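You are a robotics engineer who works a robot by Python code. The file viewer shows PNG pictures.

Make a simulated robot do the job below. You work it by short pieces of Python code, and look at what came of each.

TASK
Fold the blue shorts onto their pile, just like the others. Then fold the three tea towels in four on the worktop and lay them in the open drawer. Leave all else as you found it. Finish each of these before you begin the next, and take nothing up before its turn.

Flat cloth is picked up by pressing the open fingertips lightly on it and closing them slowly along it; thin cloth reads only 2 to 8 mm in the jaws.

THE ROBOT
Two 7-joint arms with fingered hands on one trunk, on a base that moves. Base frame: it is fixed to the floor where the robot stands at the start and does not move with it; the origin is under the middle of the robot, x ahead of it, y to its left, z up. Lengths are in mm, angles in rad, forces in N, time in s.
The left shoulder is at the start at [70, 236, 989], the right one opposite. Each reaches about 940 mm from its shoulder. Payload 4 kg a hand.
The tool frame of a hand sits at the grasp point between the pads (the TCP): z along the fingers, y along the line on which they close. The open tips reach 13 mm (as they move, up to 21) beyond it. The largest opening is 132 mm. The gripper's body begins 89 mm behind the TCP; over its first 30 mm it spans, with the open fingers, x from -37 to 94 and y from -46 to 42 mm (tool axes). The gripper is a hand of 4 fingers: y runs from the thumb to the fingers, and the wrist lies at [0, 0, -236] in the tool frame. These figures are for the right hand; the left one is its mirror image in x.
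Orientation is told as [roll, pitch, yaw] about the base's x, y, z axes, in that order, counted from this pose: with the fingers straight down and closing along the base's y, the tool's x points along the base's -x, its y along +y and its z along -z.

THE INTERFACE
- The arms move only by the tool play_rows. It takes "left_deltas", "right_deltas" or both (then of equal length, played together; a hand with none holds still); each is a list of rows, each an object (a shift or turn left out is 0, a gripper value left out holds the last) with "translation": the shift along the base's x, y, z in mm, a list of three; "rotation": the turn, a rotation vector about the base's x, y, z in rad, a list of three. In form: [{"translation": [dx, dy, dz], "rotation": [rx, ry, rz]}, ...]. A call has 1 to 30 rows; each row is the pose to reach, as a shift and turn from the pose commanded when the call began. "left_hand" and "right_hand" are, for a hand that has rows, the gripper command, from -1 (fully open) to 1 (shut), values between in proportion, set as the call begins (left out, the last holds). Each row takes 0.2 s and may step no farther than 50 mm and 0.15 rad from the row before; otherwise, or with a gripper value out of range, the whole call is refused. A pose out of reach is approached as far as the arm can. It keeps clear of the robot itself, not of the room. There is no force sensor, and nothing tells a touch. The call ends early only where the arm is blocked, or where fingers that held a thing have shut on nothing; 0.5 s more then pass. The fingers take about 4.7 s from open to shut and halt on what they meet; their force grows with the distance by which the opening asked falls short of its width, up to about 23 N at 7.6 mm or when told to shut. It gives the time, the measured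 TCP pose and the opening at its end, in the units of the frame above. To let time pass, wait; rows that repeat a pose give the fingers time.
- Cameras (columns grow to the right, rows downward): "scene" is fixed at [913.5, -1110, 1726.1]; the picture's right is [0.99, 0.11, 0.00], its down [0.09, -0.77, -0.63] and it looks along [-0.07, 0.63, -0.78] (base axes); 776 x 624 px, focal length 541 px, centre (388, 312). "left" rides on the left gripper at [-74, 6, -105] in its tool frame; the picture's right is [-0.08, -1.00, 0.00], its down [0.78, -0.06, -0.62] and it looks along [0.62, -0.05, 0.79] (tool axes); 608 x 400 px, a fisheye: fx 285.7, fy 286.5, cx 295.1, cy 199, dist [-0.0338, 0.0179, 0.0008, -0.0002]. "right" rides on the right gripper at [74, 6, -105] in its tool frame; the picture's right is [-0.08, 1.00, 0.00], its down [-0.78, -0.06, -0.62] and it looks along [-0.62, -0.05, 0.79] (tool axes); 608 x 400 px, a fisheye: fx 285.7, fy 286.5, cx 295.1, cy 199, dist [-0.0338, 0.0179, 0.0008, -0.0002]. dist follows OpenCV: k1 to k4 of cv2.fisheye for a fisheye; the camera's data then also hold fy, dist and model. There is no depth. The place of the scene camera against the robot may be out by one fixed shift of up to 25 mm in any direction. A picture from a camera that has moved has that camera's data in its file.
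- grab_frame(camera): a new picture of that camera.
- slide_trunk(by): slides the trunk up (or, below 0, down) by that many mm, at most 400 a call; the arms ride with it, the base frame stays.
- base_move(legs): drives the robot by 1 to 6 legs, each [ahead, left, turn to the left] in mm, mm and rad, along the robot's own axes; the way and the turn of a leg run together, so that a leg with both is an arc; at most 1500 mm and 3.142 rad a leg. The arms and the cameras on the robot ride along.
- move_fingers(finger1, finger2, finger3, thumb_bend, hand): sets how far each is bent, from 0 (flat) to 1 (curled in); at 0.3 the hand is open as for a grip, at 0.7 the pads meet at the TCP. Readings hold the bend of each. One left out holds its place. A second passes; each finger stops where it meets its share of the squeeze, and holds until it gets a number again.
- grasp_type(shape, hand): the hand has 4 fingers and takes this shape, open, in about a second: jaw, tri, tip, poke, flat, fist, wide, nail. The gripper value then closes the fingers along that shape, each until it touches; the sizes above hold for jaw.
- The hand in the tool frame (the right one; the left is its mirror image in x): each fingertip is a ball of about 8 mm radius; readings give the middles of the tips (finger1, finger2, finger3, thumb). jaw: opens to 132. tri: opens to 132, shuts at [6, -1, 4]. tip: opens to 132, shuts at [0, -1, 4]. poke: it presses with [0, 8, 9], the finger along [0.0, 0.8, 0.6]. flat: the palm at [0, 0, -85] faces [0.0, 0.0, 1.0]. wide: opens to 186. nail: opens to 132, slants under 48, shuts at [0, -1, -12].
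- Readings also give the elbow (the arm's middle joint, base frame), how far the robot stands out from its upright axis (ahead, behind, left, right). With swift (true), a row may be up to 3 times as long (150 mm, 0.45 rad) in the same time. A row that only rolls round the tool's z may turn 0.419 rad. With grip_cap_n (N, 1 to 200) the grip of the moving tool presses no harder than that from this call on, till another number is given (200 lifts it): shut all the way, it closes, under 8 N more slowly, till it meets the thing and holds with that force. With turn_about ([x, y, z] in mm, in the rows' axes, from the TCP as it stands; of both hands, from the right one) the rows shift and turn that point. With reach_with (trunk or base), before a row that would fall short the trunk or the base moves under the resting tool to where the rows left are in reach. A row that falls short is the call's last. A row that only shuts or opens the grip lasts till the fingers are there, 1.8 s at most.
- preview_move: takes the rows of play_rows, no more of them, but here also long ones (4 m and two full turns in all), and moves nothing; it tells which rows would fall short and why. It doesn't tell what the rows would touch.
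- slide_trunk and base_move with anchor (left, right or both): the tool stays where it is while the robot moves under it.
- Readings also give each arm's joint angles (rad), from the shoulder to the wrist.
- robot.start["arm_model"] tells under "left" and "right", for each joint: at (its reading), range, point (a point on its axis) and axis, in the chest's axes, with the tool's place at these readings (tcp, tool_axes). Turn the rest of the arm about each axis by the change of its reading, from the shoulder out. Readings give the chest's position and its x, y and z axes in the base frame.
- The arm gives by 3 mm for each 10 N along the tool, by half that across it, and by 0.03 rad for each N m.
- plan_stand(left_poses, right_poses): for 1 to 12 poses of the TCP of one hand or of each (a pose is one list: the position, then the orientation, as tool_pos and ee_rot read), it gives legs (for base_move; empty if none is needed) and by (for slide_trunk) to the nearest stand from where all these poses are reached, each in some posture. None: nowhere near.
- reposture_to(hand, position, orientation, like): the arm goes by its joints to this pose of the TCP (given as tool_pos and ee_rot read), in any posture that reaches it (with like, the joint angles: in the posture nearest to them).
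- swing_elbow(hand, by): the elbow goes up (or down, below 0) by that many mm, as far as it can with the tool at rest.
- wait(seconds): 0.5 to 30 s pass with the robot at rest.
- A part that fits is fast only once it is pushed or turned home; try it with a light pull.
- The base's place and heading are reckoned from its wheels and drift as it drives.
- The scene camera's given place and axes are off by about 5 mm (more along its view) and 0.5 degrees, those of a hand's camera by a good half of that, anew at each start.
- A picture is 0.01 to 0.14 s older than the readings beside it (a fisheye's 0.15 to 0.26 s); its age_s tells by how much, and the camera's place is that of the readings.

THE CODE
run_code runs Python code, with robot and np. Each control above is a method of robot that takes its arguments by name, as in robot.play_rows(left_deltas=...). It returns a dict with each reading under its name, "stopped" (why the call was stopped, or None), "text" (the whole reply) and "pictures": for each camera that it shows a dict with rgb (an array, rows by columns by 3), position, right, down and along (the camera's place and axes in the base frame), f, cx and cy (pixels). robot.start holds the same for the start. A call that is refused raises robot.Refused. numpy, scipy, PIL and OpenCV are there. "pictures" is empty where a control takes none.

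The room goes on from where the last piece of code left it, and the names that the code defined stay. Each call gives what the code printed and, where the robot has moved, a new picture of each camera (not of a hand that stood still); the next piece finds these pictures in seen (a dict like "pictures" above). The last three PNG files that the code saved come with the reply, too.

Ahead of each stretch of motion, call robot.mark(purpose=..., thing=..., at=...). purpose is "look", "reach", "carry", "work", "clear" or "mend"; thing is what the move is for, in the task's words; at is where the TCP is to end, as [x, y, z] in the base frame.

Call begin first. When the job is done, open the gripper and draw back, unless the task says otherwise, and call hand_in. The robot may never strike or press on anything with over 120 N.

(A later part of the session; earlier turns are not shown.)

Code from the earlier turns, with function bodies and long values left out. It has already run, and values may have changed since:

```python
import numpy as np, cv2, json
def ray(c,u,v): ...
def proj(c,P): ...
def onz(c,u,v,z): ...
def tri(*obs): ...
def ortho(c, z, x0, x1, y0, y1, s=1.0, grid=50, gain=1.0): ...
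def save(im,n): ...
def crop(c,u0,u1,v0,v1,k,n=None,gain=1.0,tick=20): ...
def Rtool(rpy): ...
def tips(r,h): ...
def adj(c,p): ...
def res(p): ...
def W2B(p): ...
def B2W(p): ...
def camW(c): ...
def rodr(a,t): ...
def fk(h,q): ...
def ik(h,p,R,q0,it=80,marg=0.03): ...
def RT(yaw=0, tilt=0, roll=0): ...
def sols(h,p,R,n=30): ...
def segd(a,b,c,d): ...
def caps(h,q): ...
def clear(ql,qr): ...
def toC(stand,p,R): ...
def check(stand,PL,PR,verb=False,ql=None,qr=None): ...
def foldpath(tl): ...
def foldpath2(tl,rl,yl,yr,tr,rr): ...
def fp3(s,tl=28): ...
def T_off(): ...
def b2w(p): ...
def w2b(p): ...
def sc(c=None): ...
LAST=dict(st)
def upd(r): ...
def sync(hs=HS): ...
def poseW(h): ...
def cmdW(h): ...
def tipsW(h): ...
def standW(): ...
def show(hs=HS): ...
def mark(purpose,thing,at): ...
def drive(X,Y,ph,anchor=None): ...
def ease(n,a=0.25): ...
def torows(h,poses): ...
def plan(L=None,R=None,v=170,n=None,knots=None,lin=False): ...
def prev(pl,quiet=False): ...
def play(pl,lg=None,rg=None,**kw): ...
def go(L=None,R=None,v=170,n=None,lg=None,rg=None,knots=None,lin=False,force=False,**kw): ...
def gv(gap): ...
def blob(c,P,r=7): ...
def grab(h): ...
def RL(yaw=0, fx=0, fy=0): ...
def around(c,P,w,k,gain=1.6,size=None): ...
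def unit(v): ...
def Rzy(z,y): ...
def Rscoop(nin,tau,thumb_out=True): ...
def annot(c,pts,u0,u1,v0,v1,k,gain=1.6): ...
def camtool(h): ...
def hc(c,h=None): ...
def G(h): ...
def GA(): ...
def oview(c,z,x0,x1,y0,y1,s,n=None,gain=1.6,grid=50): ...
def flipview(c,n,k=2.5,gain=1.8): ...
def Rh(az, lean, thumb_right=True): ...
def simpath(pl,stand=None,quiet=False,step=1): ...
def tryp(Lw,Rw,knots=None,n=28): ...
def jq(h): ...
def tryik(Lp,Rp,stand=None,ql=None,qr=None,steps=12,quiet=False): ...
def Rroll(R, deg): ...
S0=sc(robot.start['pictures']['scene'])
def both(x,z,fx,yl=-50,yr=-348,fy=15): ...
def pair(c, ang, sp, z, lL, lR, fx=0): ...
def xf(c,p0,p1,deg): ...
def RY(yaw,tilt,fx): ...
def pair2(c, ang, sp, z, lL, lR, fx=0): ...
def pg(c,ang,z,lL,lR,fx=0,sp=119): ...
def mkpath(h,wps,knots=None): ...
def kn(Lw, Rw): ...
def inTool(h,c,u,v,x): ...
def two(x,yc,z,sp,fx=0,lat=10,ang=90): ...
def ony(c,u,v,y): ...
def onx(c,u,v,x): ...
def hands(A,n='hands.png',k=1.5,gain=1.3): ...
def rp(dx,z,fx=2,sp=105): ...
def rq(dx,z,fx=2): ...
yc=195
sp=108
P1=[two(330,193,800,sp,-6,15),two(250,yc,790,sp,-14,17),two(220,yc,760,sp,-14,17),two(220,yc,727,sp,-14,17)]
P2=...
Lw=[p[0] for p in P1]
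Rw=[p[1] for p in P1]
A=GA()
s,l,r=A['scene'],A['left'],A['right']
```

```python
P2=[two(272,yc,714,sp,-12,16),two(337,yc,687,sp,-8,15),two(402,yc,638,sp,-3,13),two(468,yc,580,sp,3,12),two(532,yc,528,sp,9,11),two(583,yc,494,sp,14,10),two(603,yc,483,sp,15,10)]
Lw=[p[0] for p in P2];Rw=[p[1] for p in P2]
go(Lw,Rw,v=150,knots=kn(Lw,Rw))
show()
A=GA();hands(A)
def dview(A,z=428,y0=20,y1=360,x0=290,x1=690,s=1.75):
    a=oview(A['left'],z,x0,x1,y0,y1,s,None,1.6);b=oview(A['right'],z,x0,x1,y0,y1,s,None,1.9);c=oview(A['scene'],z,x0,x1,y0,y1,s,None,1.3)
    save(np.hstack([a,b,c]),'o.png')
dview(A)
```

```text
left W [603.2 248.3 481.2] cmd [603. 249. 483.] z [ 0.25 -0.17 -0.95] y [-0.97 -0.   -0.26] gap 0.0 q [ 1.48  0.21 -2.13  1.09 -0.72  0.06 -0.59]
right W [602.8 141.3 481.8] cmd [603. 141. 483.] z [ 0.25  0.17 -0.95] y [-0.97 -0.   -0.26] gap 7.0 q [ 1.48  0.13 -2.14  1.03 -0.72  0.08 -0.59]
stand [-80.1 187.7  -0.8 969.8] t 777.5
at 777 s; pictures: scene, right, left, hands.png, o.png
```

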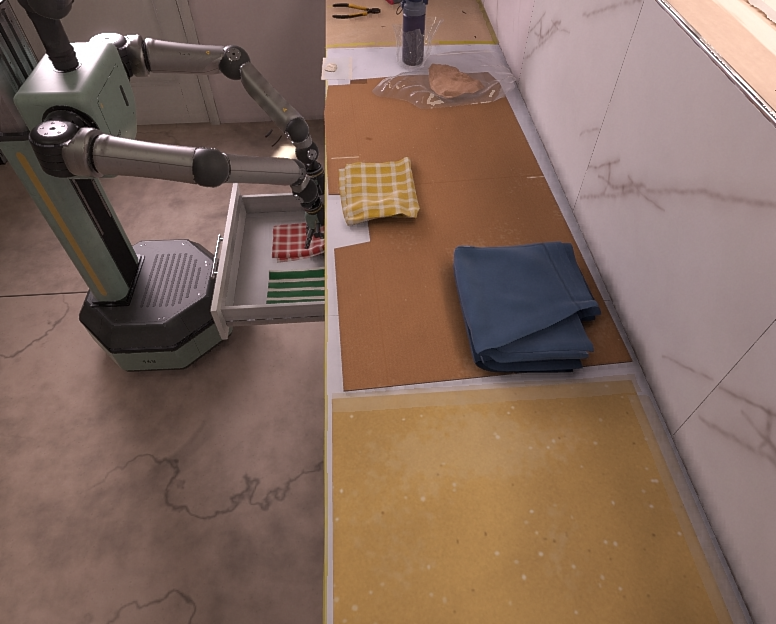

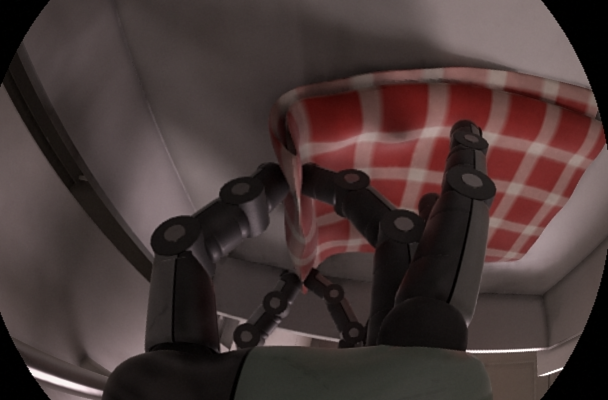

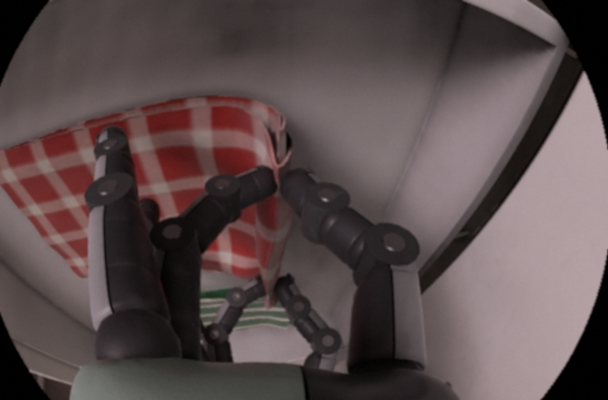

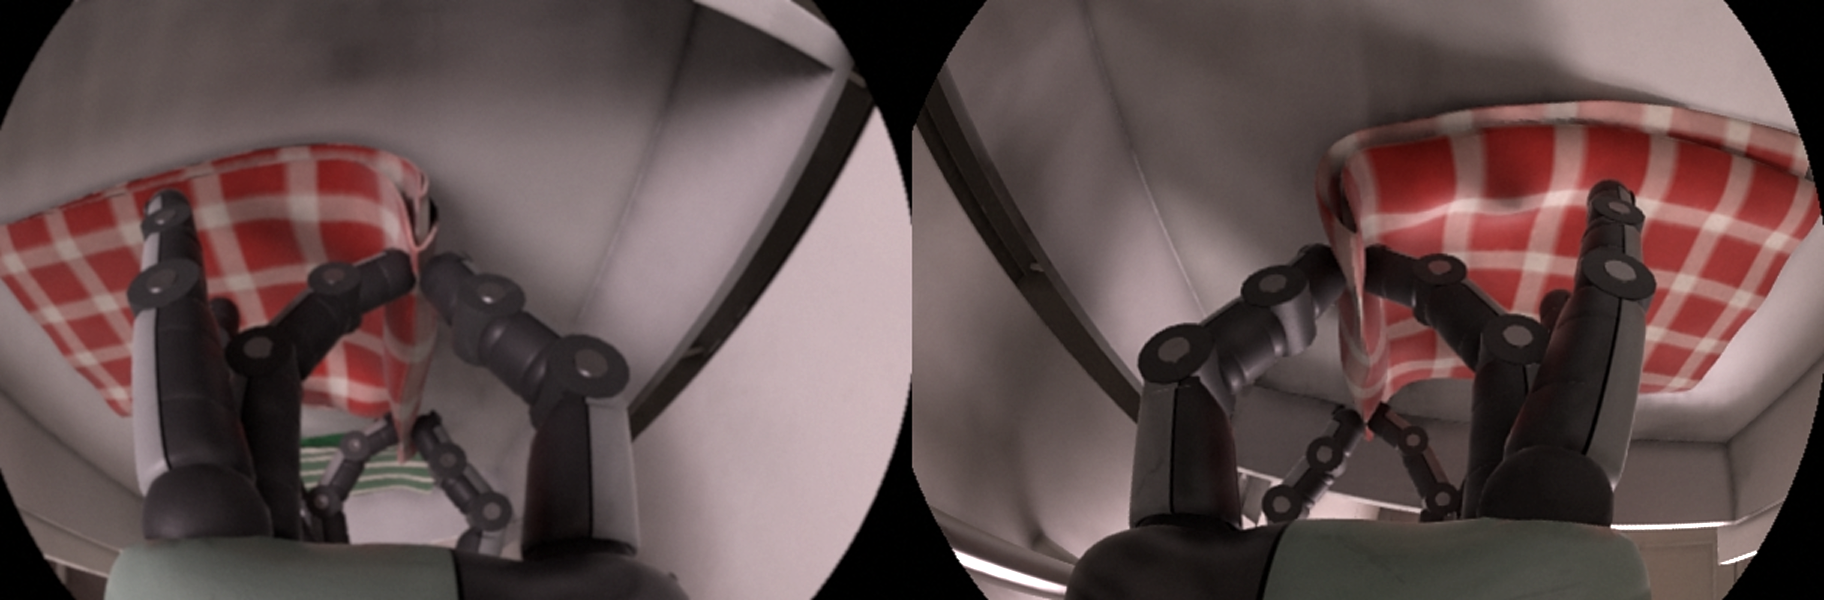

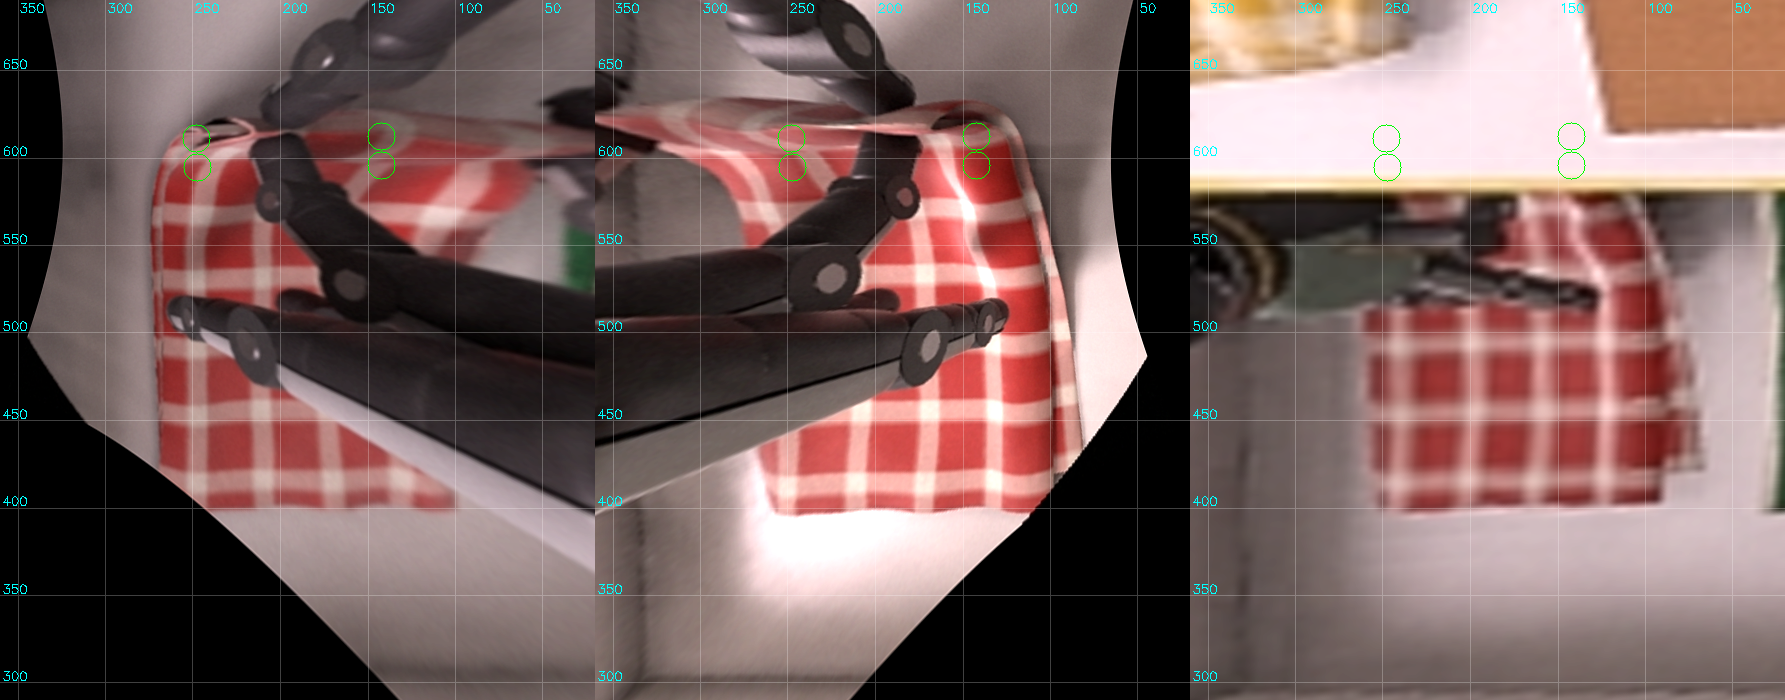

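```python
p=two(610,yc,470,sp,15,10)
mark('carry','red tea towel',[610,yc,470])
go([p[0]],[p[1]],n=3)
mark('clear','red tea towel',[500,yc,640])
go([p[0]],[p[1]],n=4,lg=gv(24),rg=gv(24))
P=[two(604,yc,498,sp,16,10),two(568,yc,546,sp+4,14,10),two(500,yc,630,130,8,11)]
Lw=[p[0] for p in P];Rw=[p[1] for p in P]
go(Lw,Rw,v=140,knots=kn(Lw,Rw))
show()
A=GA();hands(A);dview(A,432,0,340,300,700)
```

```text
left W [500.5 260.5 629. ] cmd [500. 260. 630.] z [ 0.14 -0.19 -0.97] y [-0.99  0.   -0.14] gap 24.0 q [ 1.77  0.47 -1.97  1.67 -1.02  0.08 -0.36]
right W [500.1 129.8 629.3] cmd [500. 130. 630.] z [ 0.14  0.19 -0.97] y [-0.99  0.01 -0.14] gap 24.3 q [ 1.77  0.39 -1.98  1.63 -1.    0.09 -0.33]
stand [-80.1 187.7  -0.8 970.5] t 782.3
at 782 s; pictures: scene, right, left, hands.png, o.png
```

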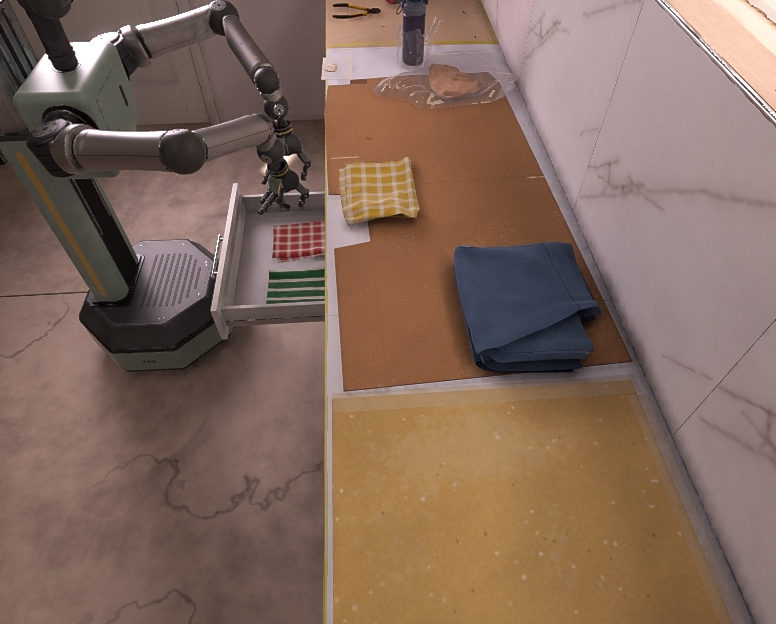

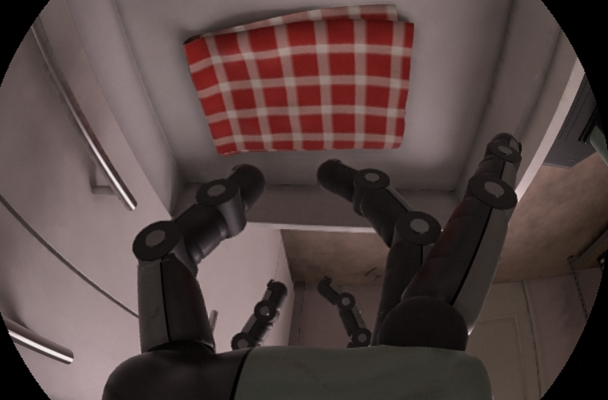

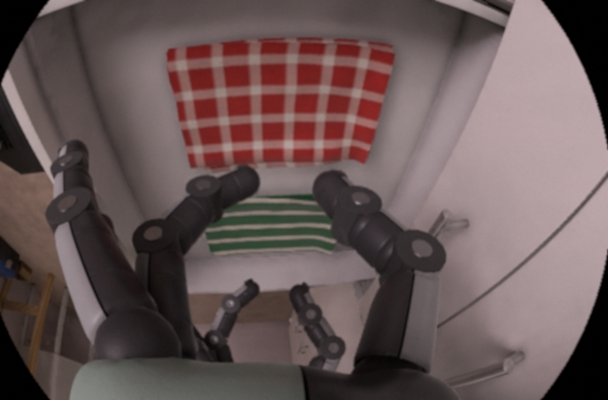

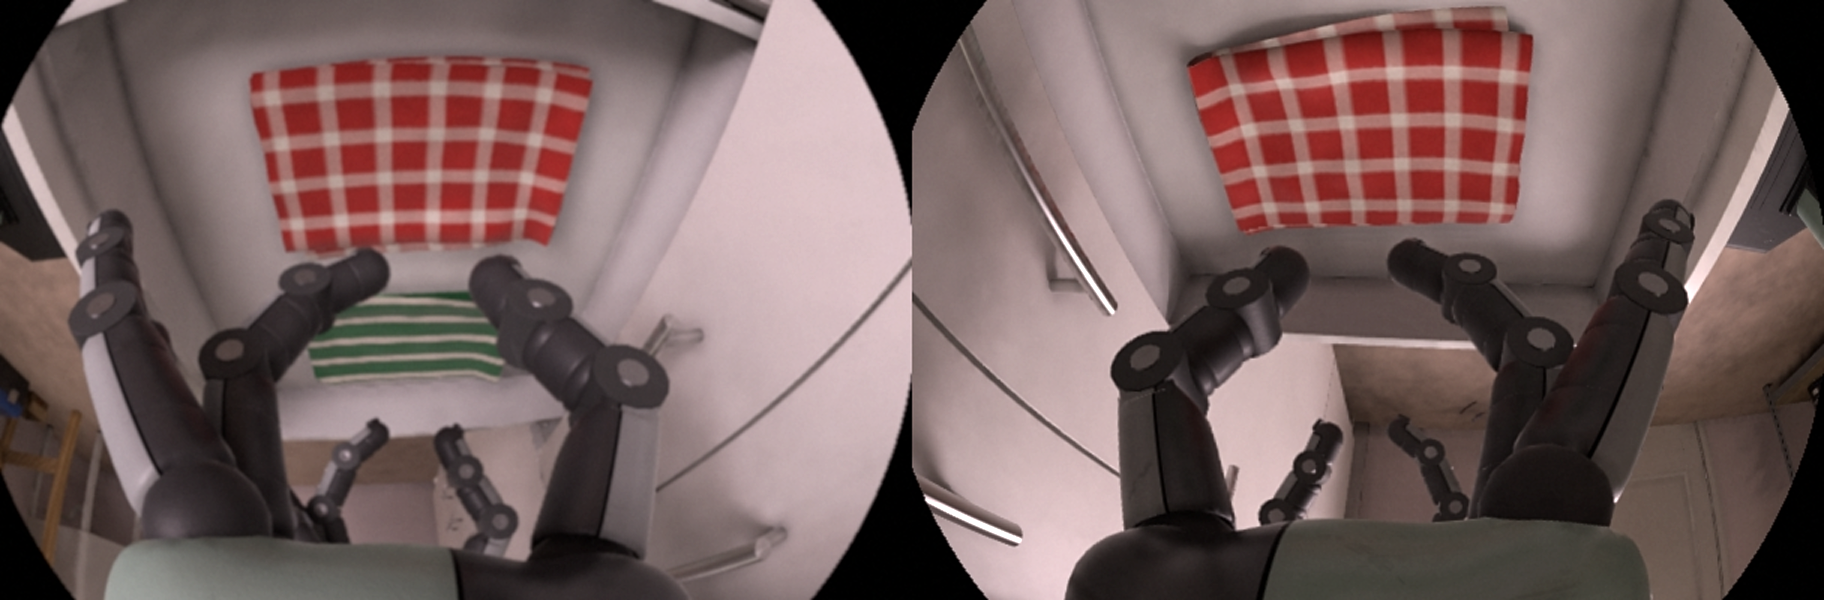

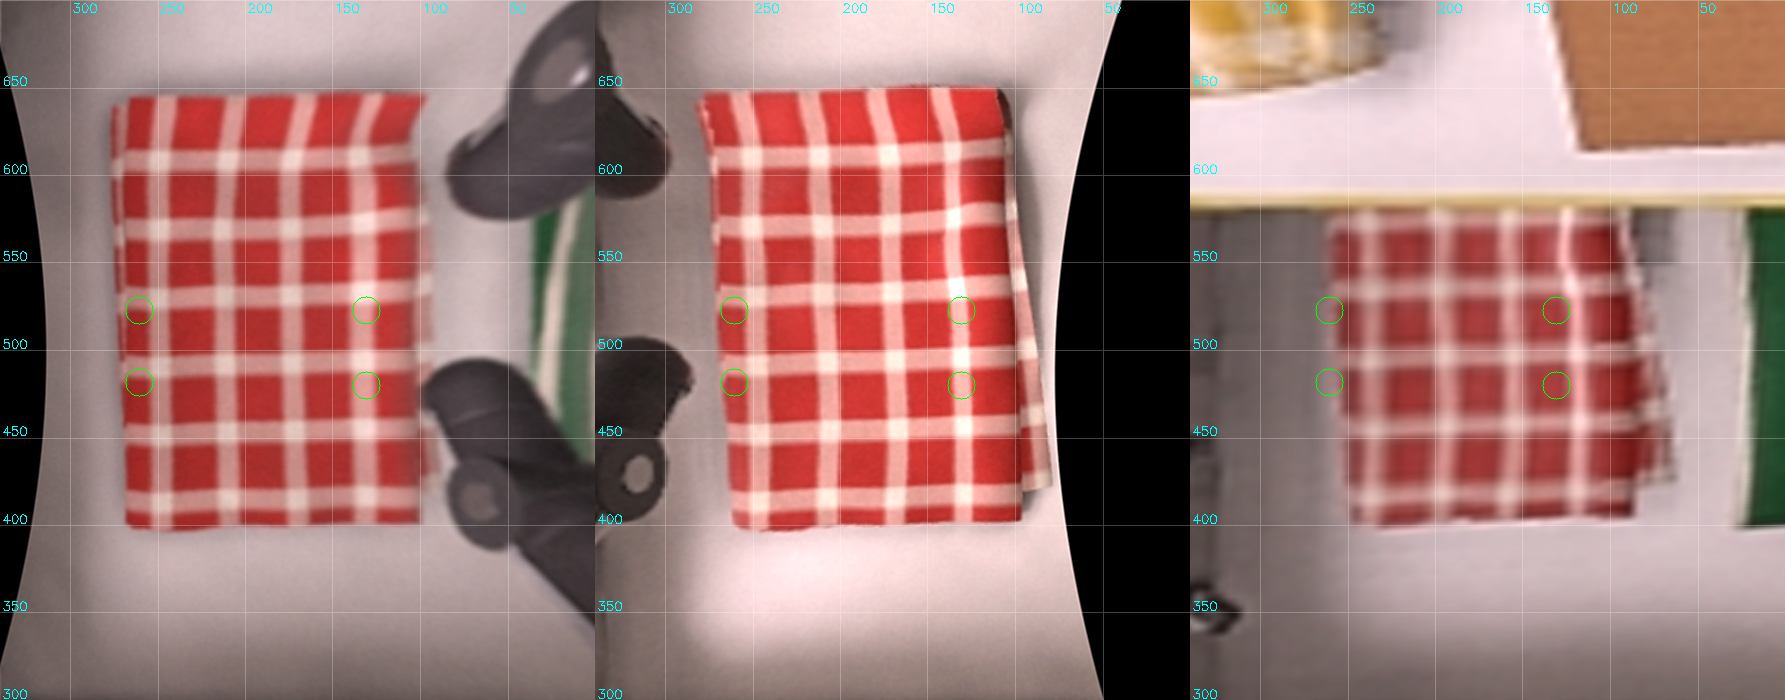

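```python
mark('reach','yellow tea towel',[790,-95,970])
upd(robot.slide_trunk(by=340));sync()
drive(205,-100,0)
show()
A=GA();hands(A)
s=A['scene']
pts=list(tipsW('left'))+list(tipsW('right'))
save(annot(s,pts,320,440,90,230,7,1.3),'a.png')
a=oview(A['left'],862,600,900,-280,60,2.5,None,1.3);b=oview(A['right'],862,600,900,-280,60,2.5,None,1.5)
save(np.hstack([a,b]),'o.png')
```

```text
left W [786.9 -33.8 967.2] cmd [786.9 -33.8 967.2] z [ 0.14 -0.18 -0.97] y [-0.99 -0.   -0.14] gap 24.0 q [ 1.79  0.46 -1.99  1.68 -1.    0.09 -0.34]
right W [ 786.9 -164.1  967.5] cmd [ 786.9 -164.1  967.5] z [ 0.13  0.19 -0.97] y [-0.99 -0.   -0.14] gap 24.3 q [ 1.78  0.4  -1.98  1.65 -1.    0.1  -0.32]
stand [ 204.8 -108.4   -0.4 1307.3] t 789.1
at 789 s; pictures: scene, right, left, hands.png, a.png, o.png
```

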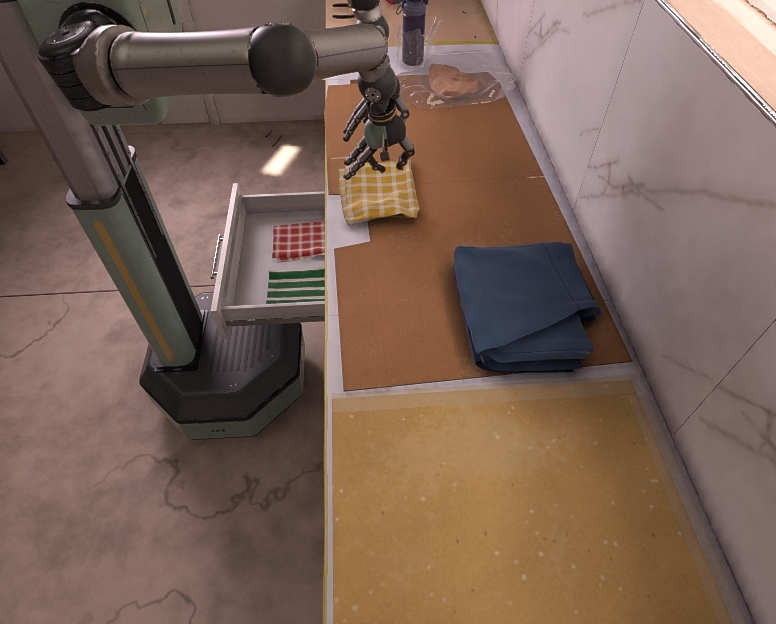

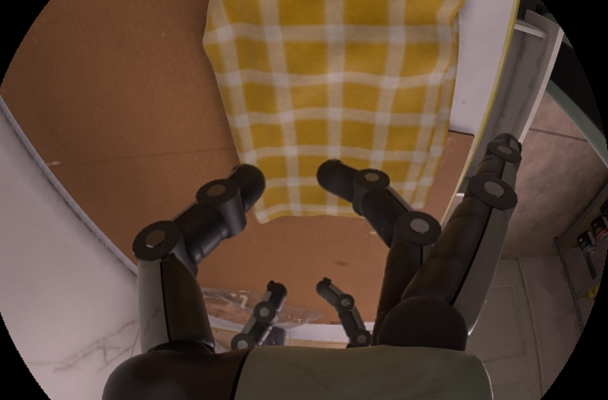

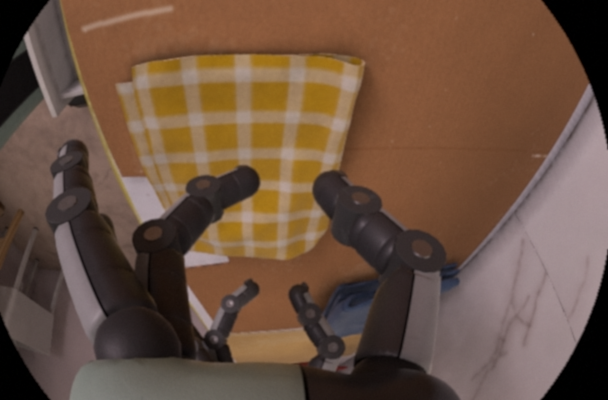

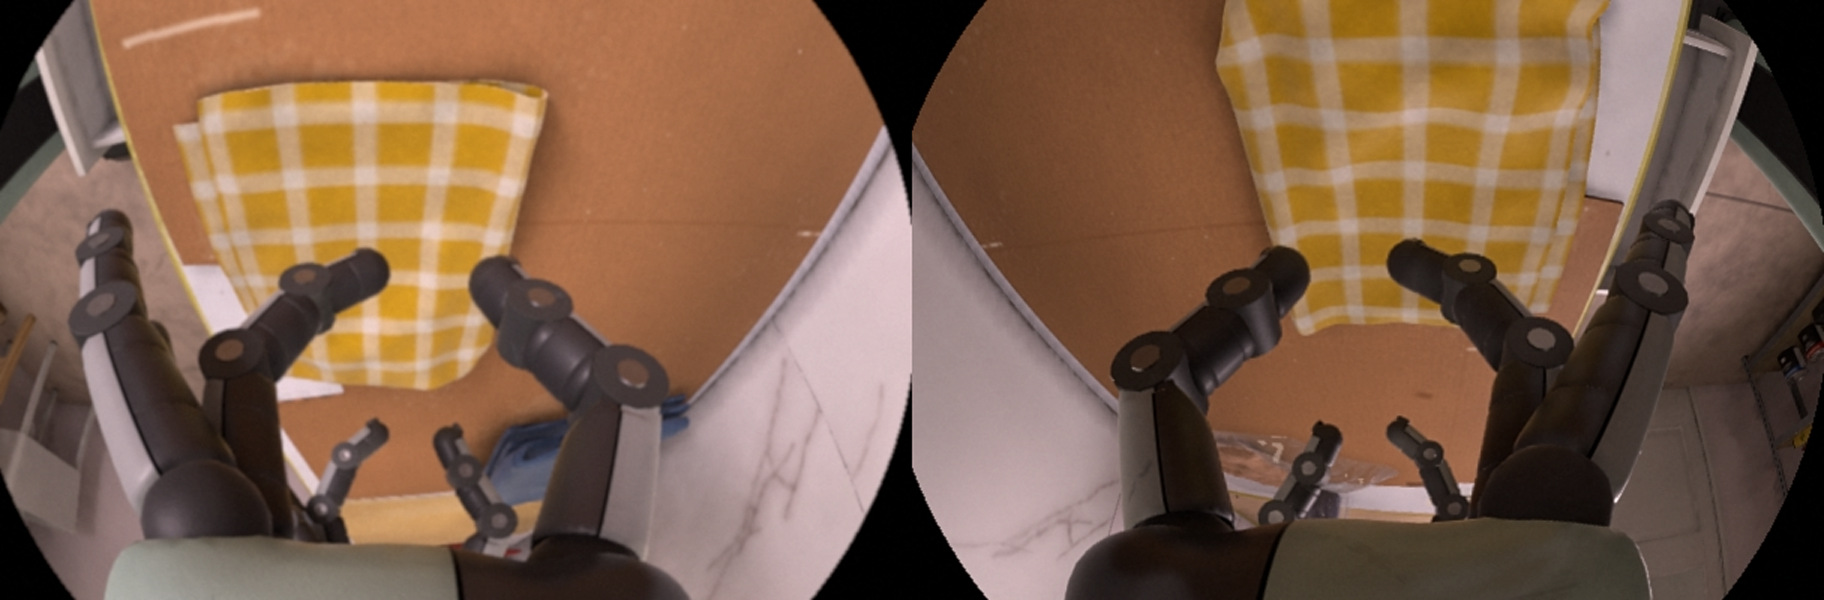

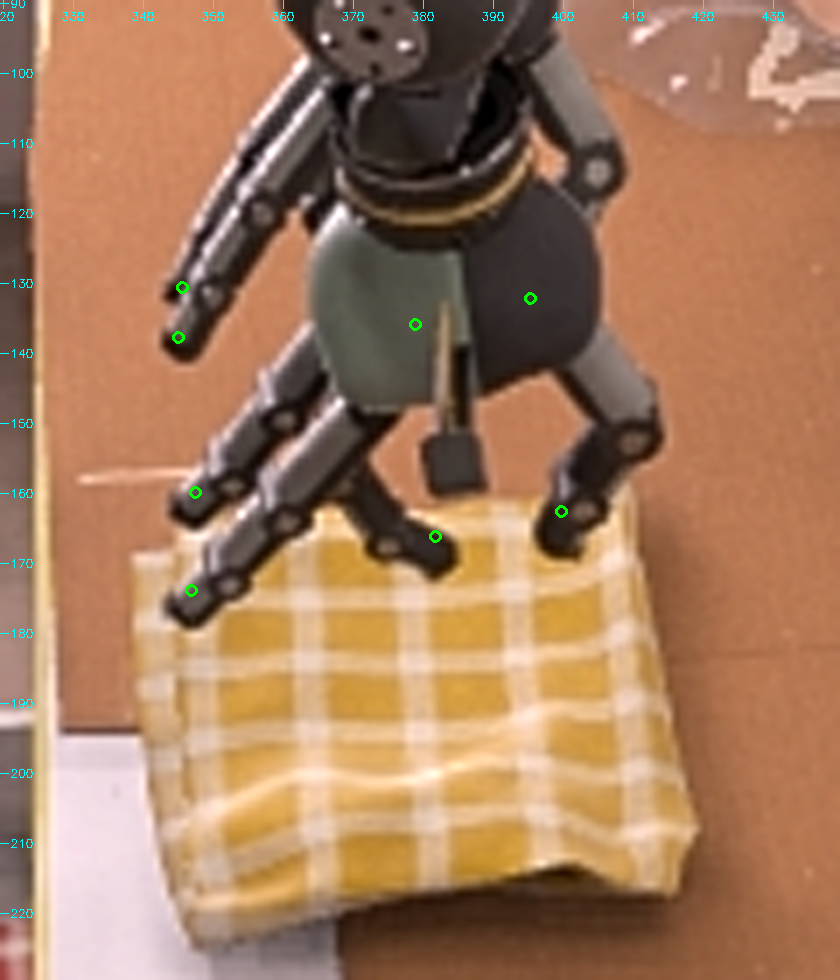

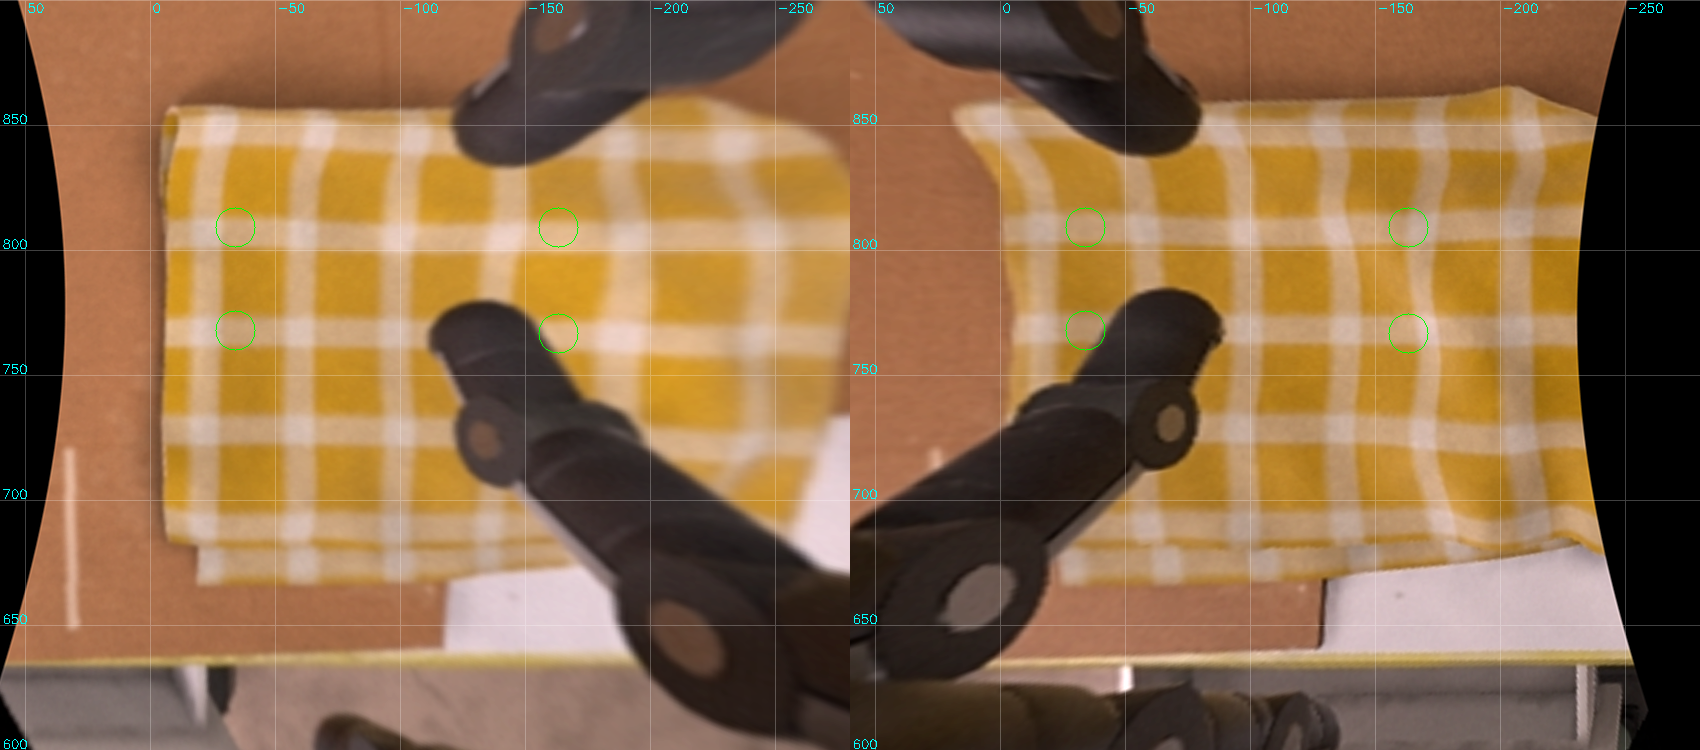

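```python
s,l,r=A['scene'],A['left'],A['right']
a=crop(l,50,190,0,200,5,None,1.4,10);b=crop(r,420,540,0,200,5,None,1.6,10)
save(np.hstack([a,b]),'o.png')
print('tape',onz(l,83,30,855).round(1),onz(l,173,9,855).round(1),onz(s,331,158,855).round(1))
print('tape in S0',ortho(S0,855,660,760,20,60,1,0).shape)
a=np.hstack([ortho(S0,855,600,800,-160,160,3,20,1.2),ortho(s,855,600,800,-160,160,3,20,1.2)]);save(a,'c.png')
print(LAST['left_fingertips'],tipsW('left').round(0))
```

```text
tape [645.1  28.7 855. ] [719.1  30.4 855. ] [639.3  29.2 855. ]
tape in S0 (100, 40, 3)
[[-22.9, 101.9, -12.3], [-1.1, 20.3, 6.7], [23.4, 102.8, -12.8], [-0.3, -21.9, 3.9]] [[685.  -9. 961.]
 [768. -34. 958.]
 [683. -55. 970.]
 [809. -34. 966.]]
at 789 s; pictures: o.png, c.png
```

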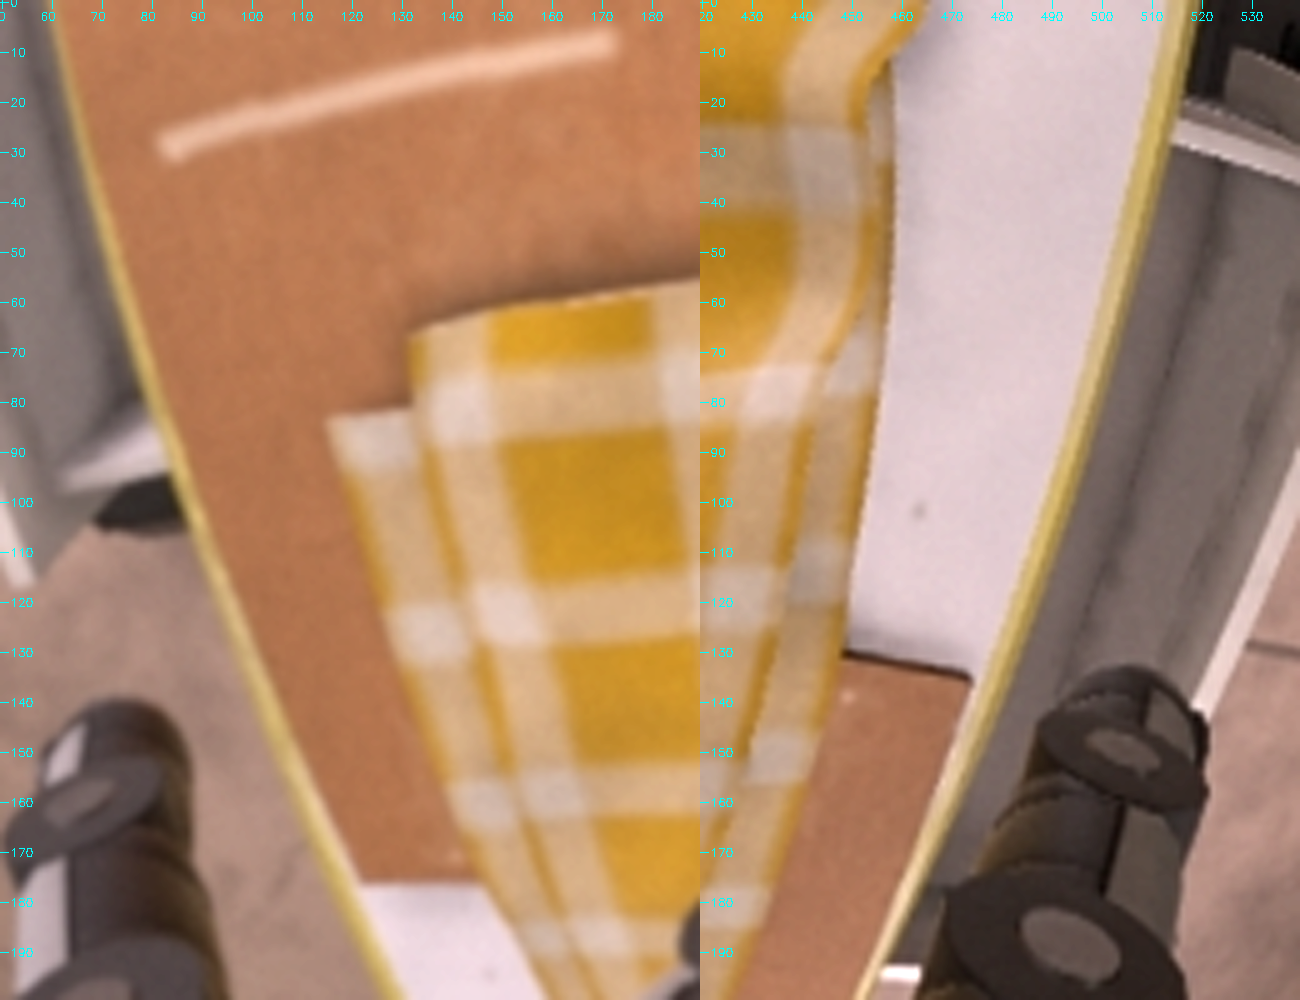

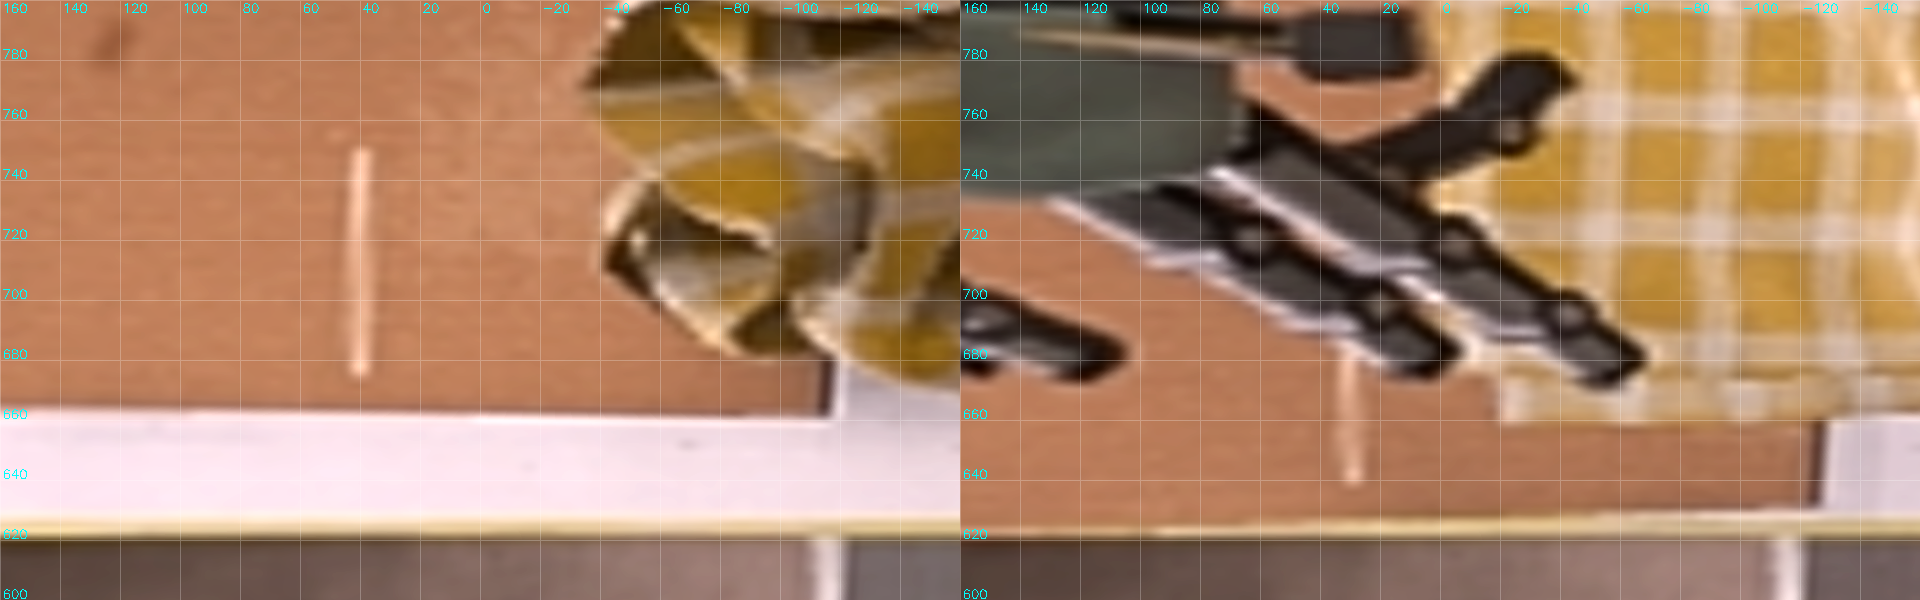

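```python
Rp=RY(90,0,28)
ft=np.array(LAST['left_fingertips']);off=Rp@((ft[0]+ft[2])/2)
print(off,(Rp@ft.T).T.round(1))
def pp(x,y,z): return (np.array([x,y,z])-off,Rp)
mark('mend','cardboard sheet',pp(659,60,858)[0])
go([ (np.array([745,20,950.]),RY(90,-5,18)),pp(616,52,885),pp(617,52,858)],None,v=130)
show();print(tipsW('left').round(1))
A=GA()
a=crop(A['left'],0,300,40,300,4,None,1.4,20);b=crop(A['scene'],305,370,125,190,16,None,1.3,5)
save(np.hstack([a,b]),'o.png')
```

```text
[-96.26155424  -0.25       -36.96942216] [[-95.7  22.9 -37. ]
 [-14.8   1.1 -15.4]
 [-96.8 -23.4 -37. ]
 [ 21.2   0.3   6.8]]
left W [711.3  54.7 895.8] cmd [713.3  52.2 895. ] z [ 0.47 -0.   -0.88] y [-0.88  0.   -0.47] gap 24.0 q [ 1.7   0.6  -2.19  2.13 -0.96 -0.67 -0.16]
right W [ 784.7 -160.5  968.5] cmd [ 786.9 -164.1  967.5] z [ 0.13  0.19 -0.97] y [-0.99 -0.   -0.14] gap 24.3 q [ 1.78  0.39 -1.99  1.64 -1.    0.1  -0.32]
stand [ 202.2 -107.5   -0.1 1306.5] t 791.6
[[614.3  77.5 858.6]
 [696.5  55.8 880.3]
 [614.5  31.5 858.8]
 [732.4  55.  902.7]]
at 792 s; pictures: scene, left
```

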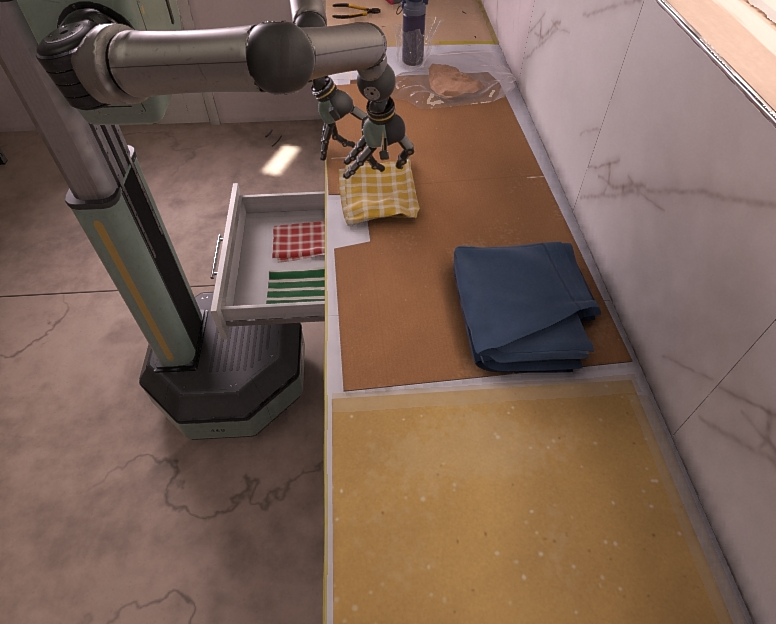

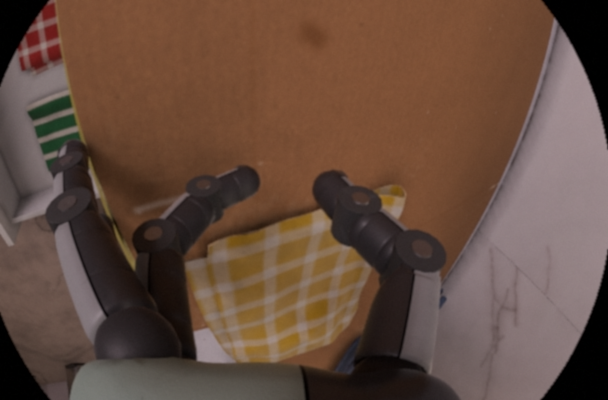

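```python
a=crop(A['left'],20,180,110,270,6,None,1.4,20);b=annot(A['scene'],list(tipsW('left')),305,365,120,180,16,1.3)
save(np.hstack([a,b]),'push.png')
print(onz(A['left'],88,150,855).round(1),onz(A['left'],72,100,855).round(1),onz(A['left'],136,210,855).round(1))
print(LAST['text'][-900:] if 'text' in LAST else '')
```

```text
[624.9  77.2 855. ] [623.4 103.8 855. ] [640.6  34.1 855. ]
]
left_ee_rot: [0.004, -0.002, -0.002]
left_finger_gap: 131.8
left_shape: jaw
left_bend: [0.3, 0.3, 0.3, 0.3]
left_fingertips: [[-22.7, 73.7, 5.5], [-0.2, 74.2, 6.1], [23.3, 73.2, 5.8], [0.0, -75.9, 4.4]]
left_joint angles: [2.939, 0.368, -2.417, 1.709, -1.461, 1.155, -2.318]
left_elbow: [159.9, 340.9, 1308.8]
right_tool_pos: [437.2, -206.8, 1045.1]
right_ee_rot: [0.002, -0.004, 0.004]
right_finger_gap: 132.0
right_shape: jaw
right_bend: [0.3, 0.3, 0.3, 0.3]
right_fingertips: [[22.5, 74.1, 5.5], [-0.3, 73.7, 5.3], [-22.7, 75.0, 4.9], [0.7, -74.9, 4.2]]
right_joint angles: [2.897, 0.408, -2.349, 1.735, -1.463, 1.107, 0.885]
right_elbow: [171.1, -353.0, 1301.1]
trunk travel left (down, up): [-468.0, 472.0]
robot x, y, heading: [-1.3, 0.6, 0.001]
stands out: [540.0, 290.0, 420.0, 430.0]
chest position: [2.4, -0.1, 988.3]
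chest axes: [[1.0, 0.0, -0.0025], [0.0, 1.0, 0.0], [0.0025, 0.0, 1.0]]
at 792 s; pictures: push.png
```

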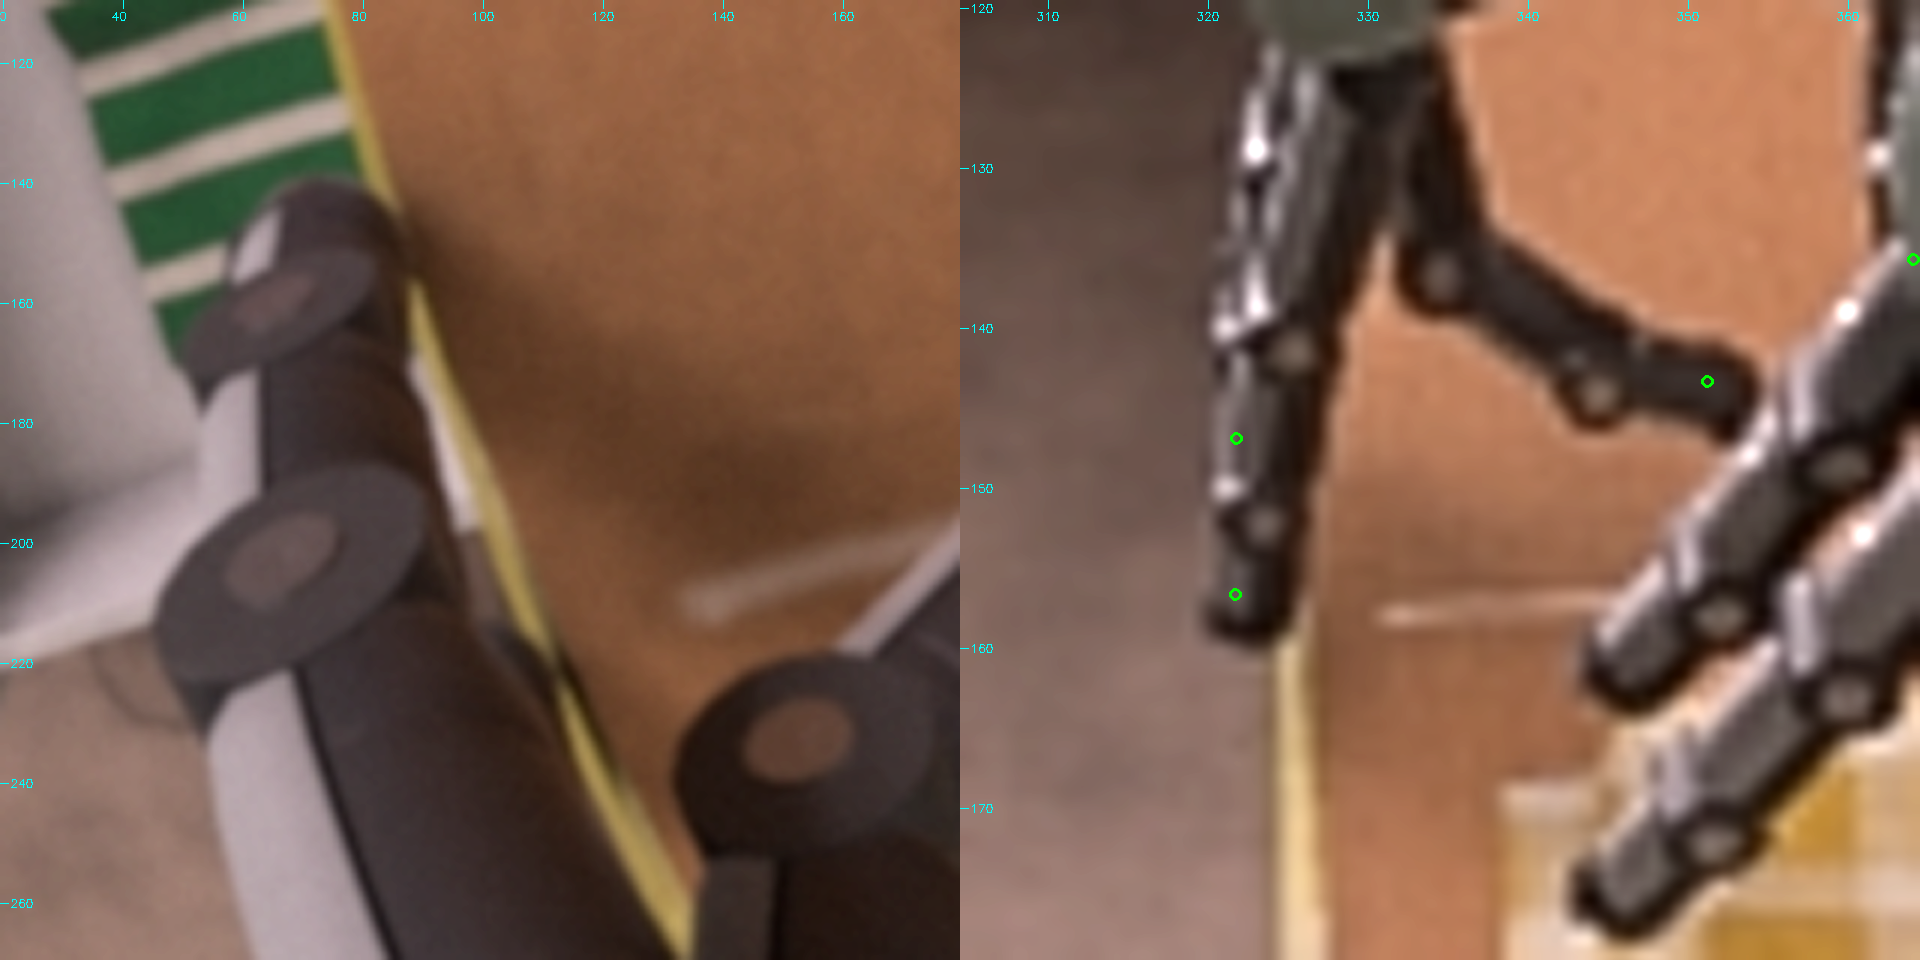

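```python
sync()
p0,R0=cmdW('left')
go([(p0+[8,1,-0.8],R0),(p0+[40,6,-0.8],R0)],None,n=9)
show();print(tipsW('left').round(1))
A=GA();s=A['scene']
b=np.hstack([ortho(S0,855,590,1260,-750,520,0.72,100,1.2),ortho(s,855,590,1260,-750,520,0.72,100,1.2)]);save(b,'c2.png')
a=crop(A['left'],20,180,110,270,6,None,1.4,20);b=annot(A['scene'],list(tipsW('left')),310,370,120,180,16,1.3)
save(np.hstack([a,b]),'push2.png')
```

```text
left W [749.4  59.7 897.1] cmd [751.3  60.7 895. ] z [ 0.46 -0.01 -0.89] y [-0.89  0.   -0.46] gap 24.0 q [ 1.7   0.61 -2.17  2.01 -0.92 -0.57 -0.29]
right W [ 784.3 -160.7  968.7] cmd [ 784.7 -160.5  968.5] z [ 0.13  0.19 -0.97] y [-0.99 -0.   -0.14] gap 24.3 q [ 1.78  0.39 -1.99  1.64 -1.    0.1  -0.33]
stand [ 202.2 -107.5   -0.1 1306.6] t 793.9
[[653.1  82.6 861.1]
 [734.4  60.8 881.9]
 [655.3  36.3 859.8]
 [770.7  60.  903.6]]
at 794 s; pictures: scene, left, c2.png, push2.png
```

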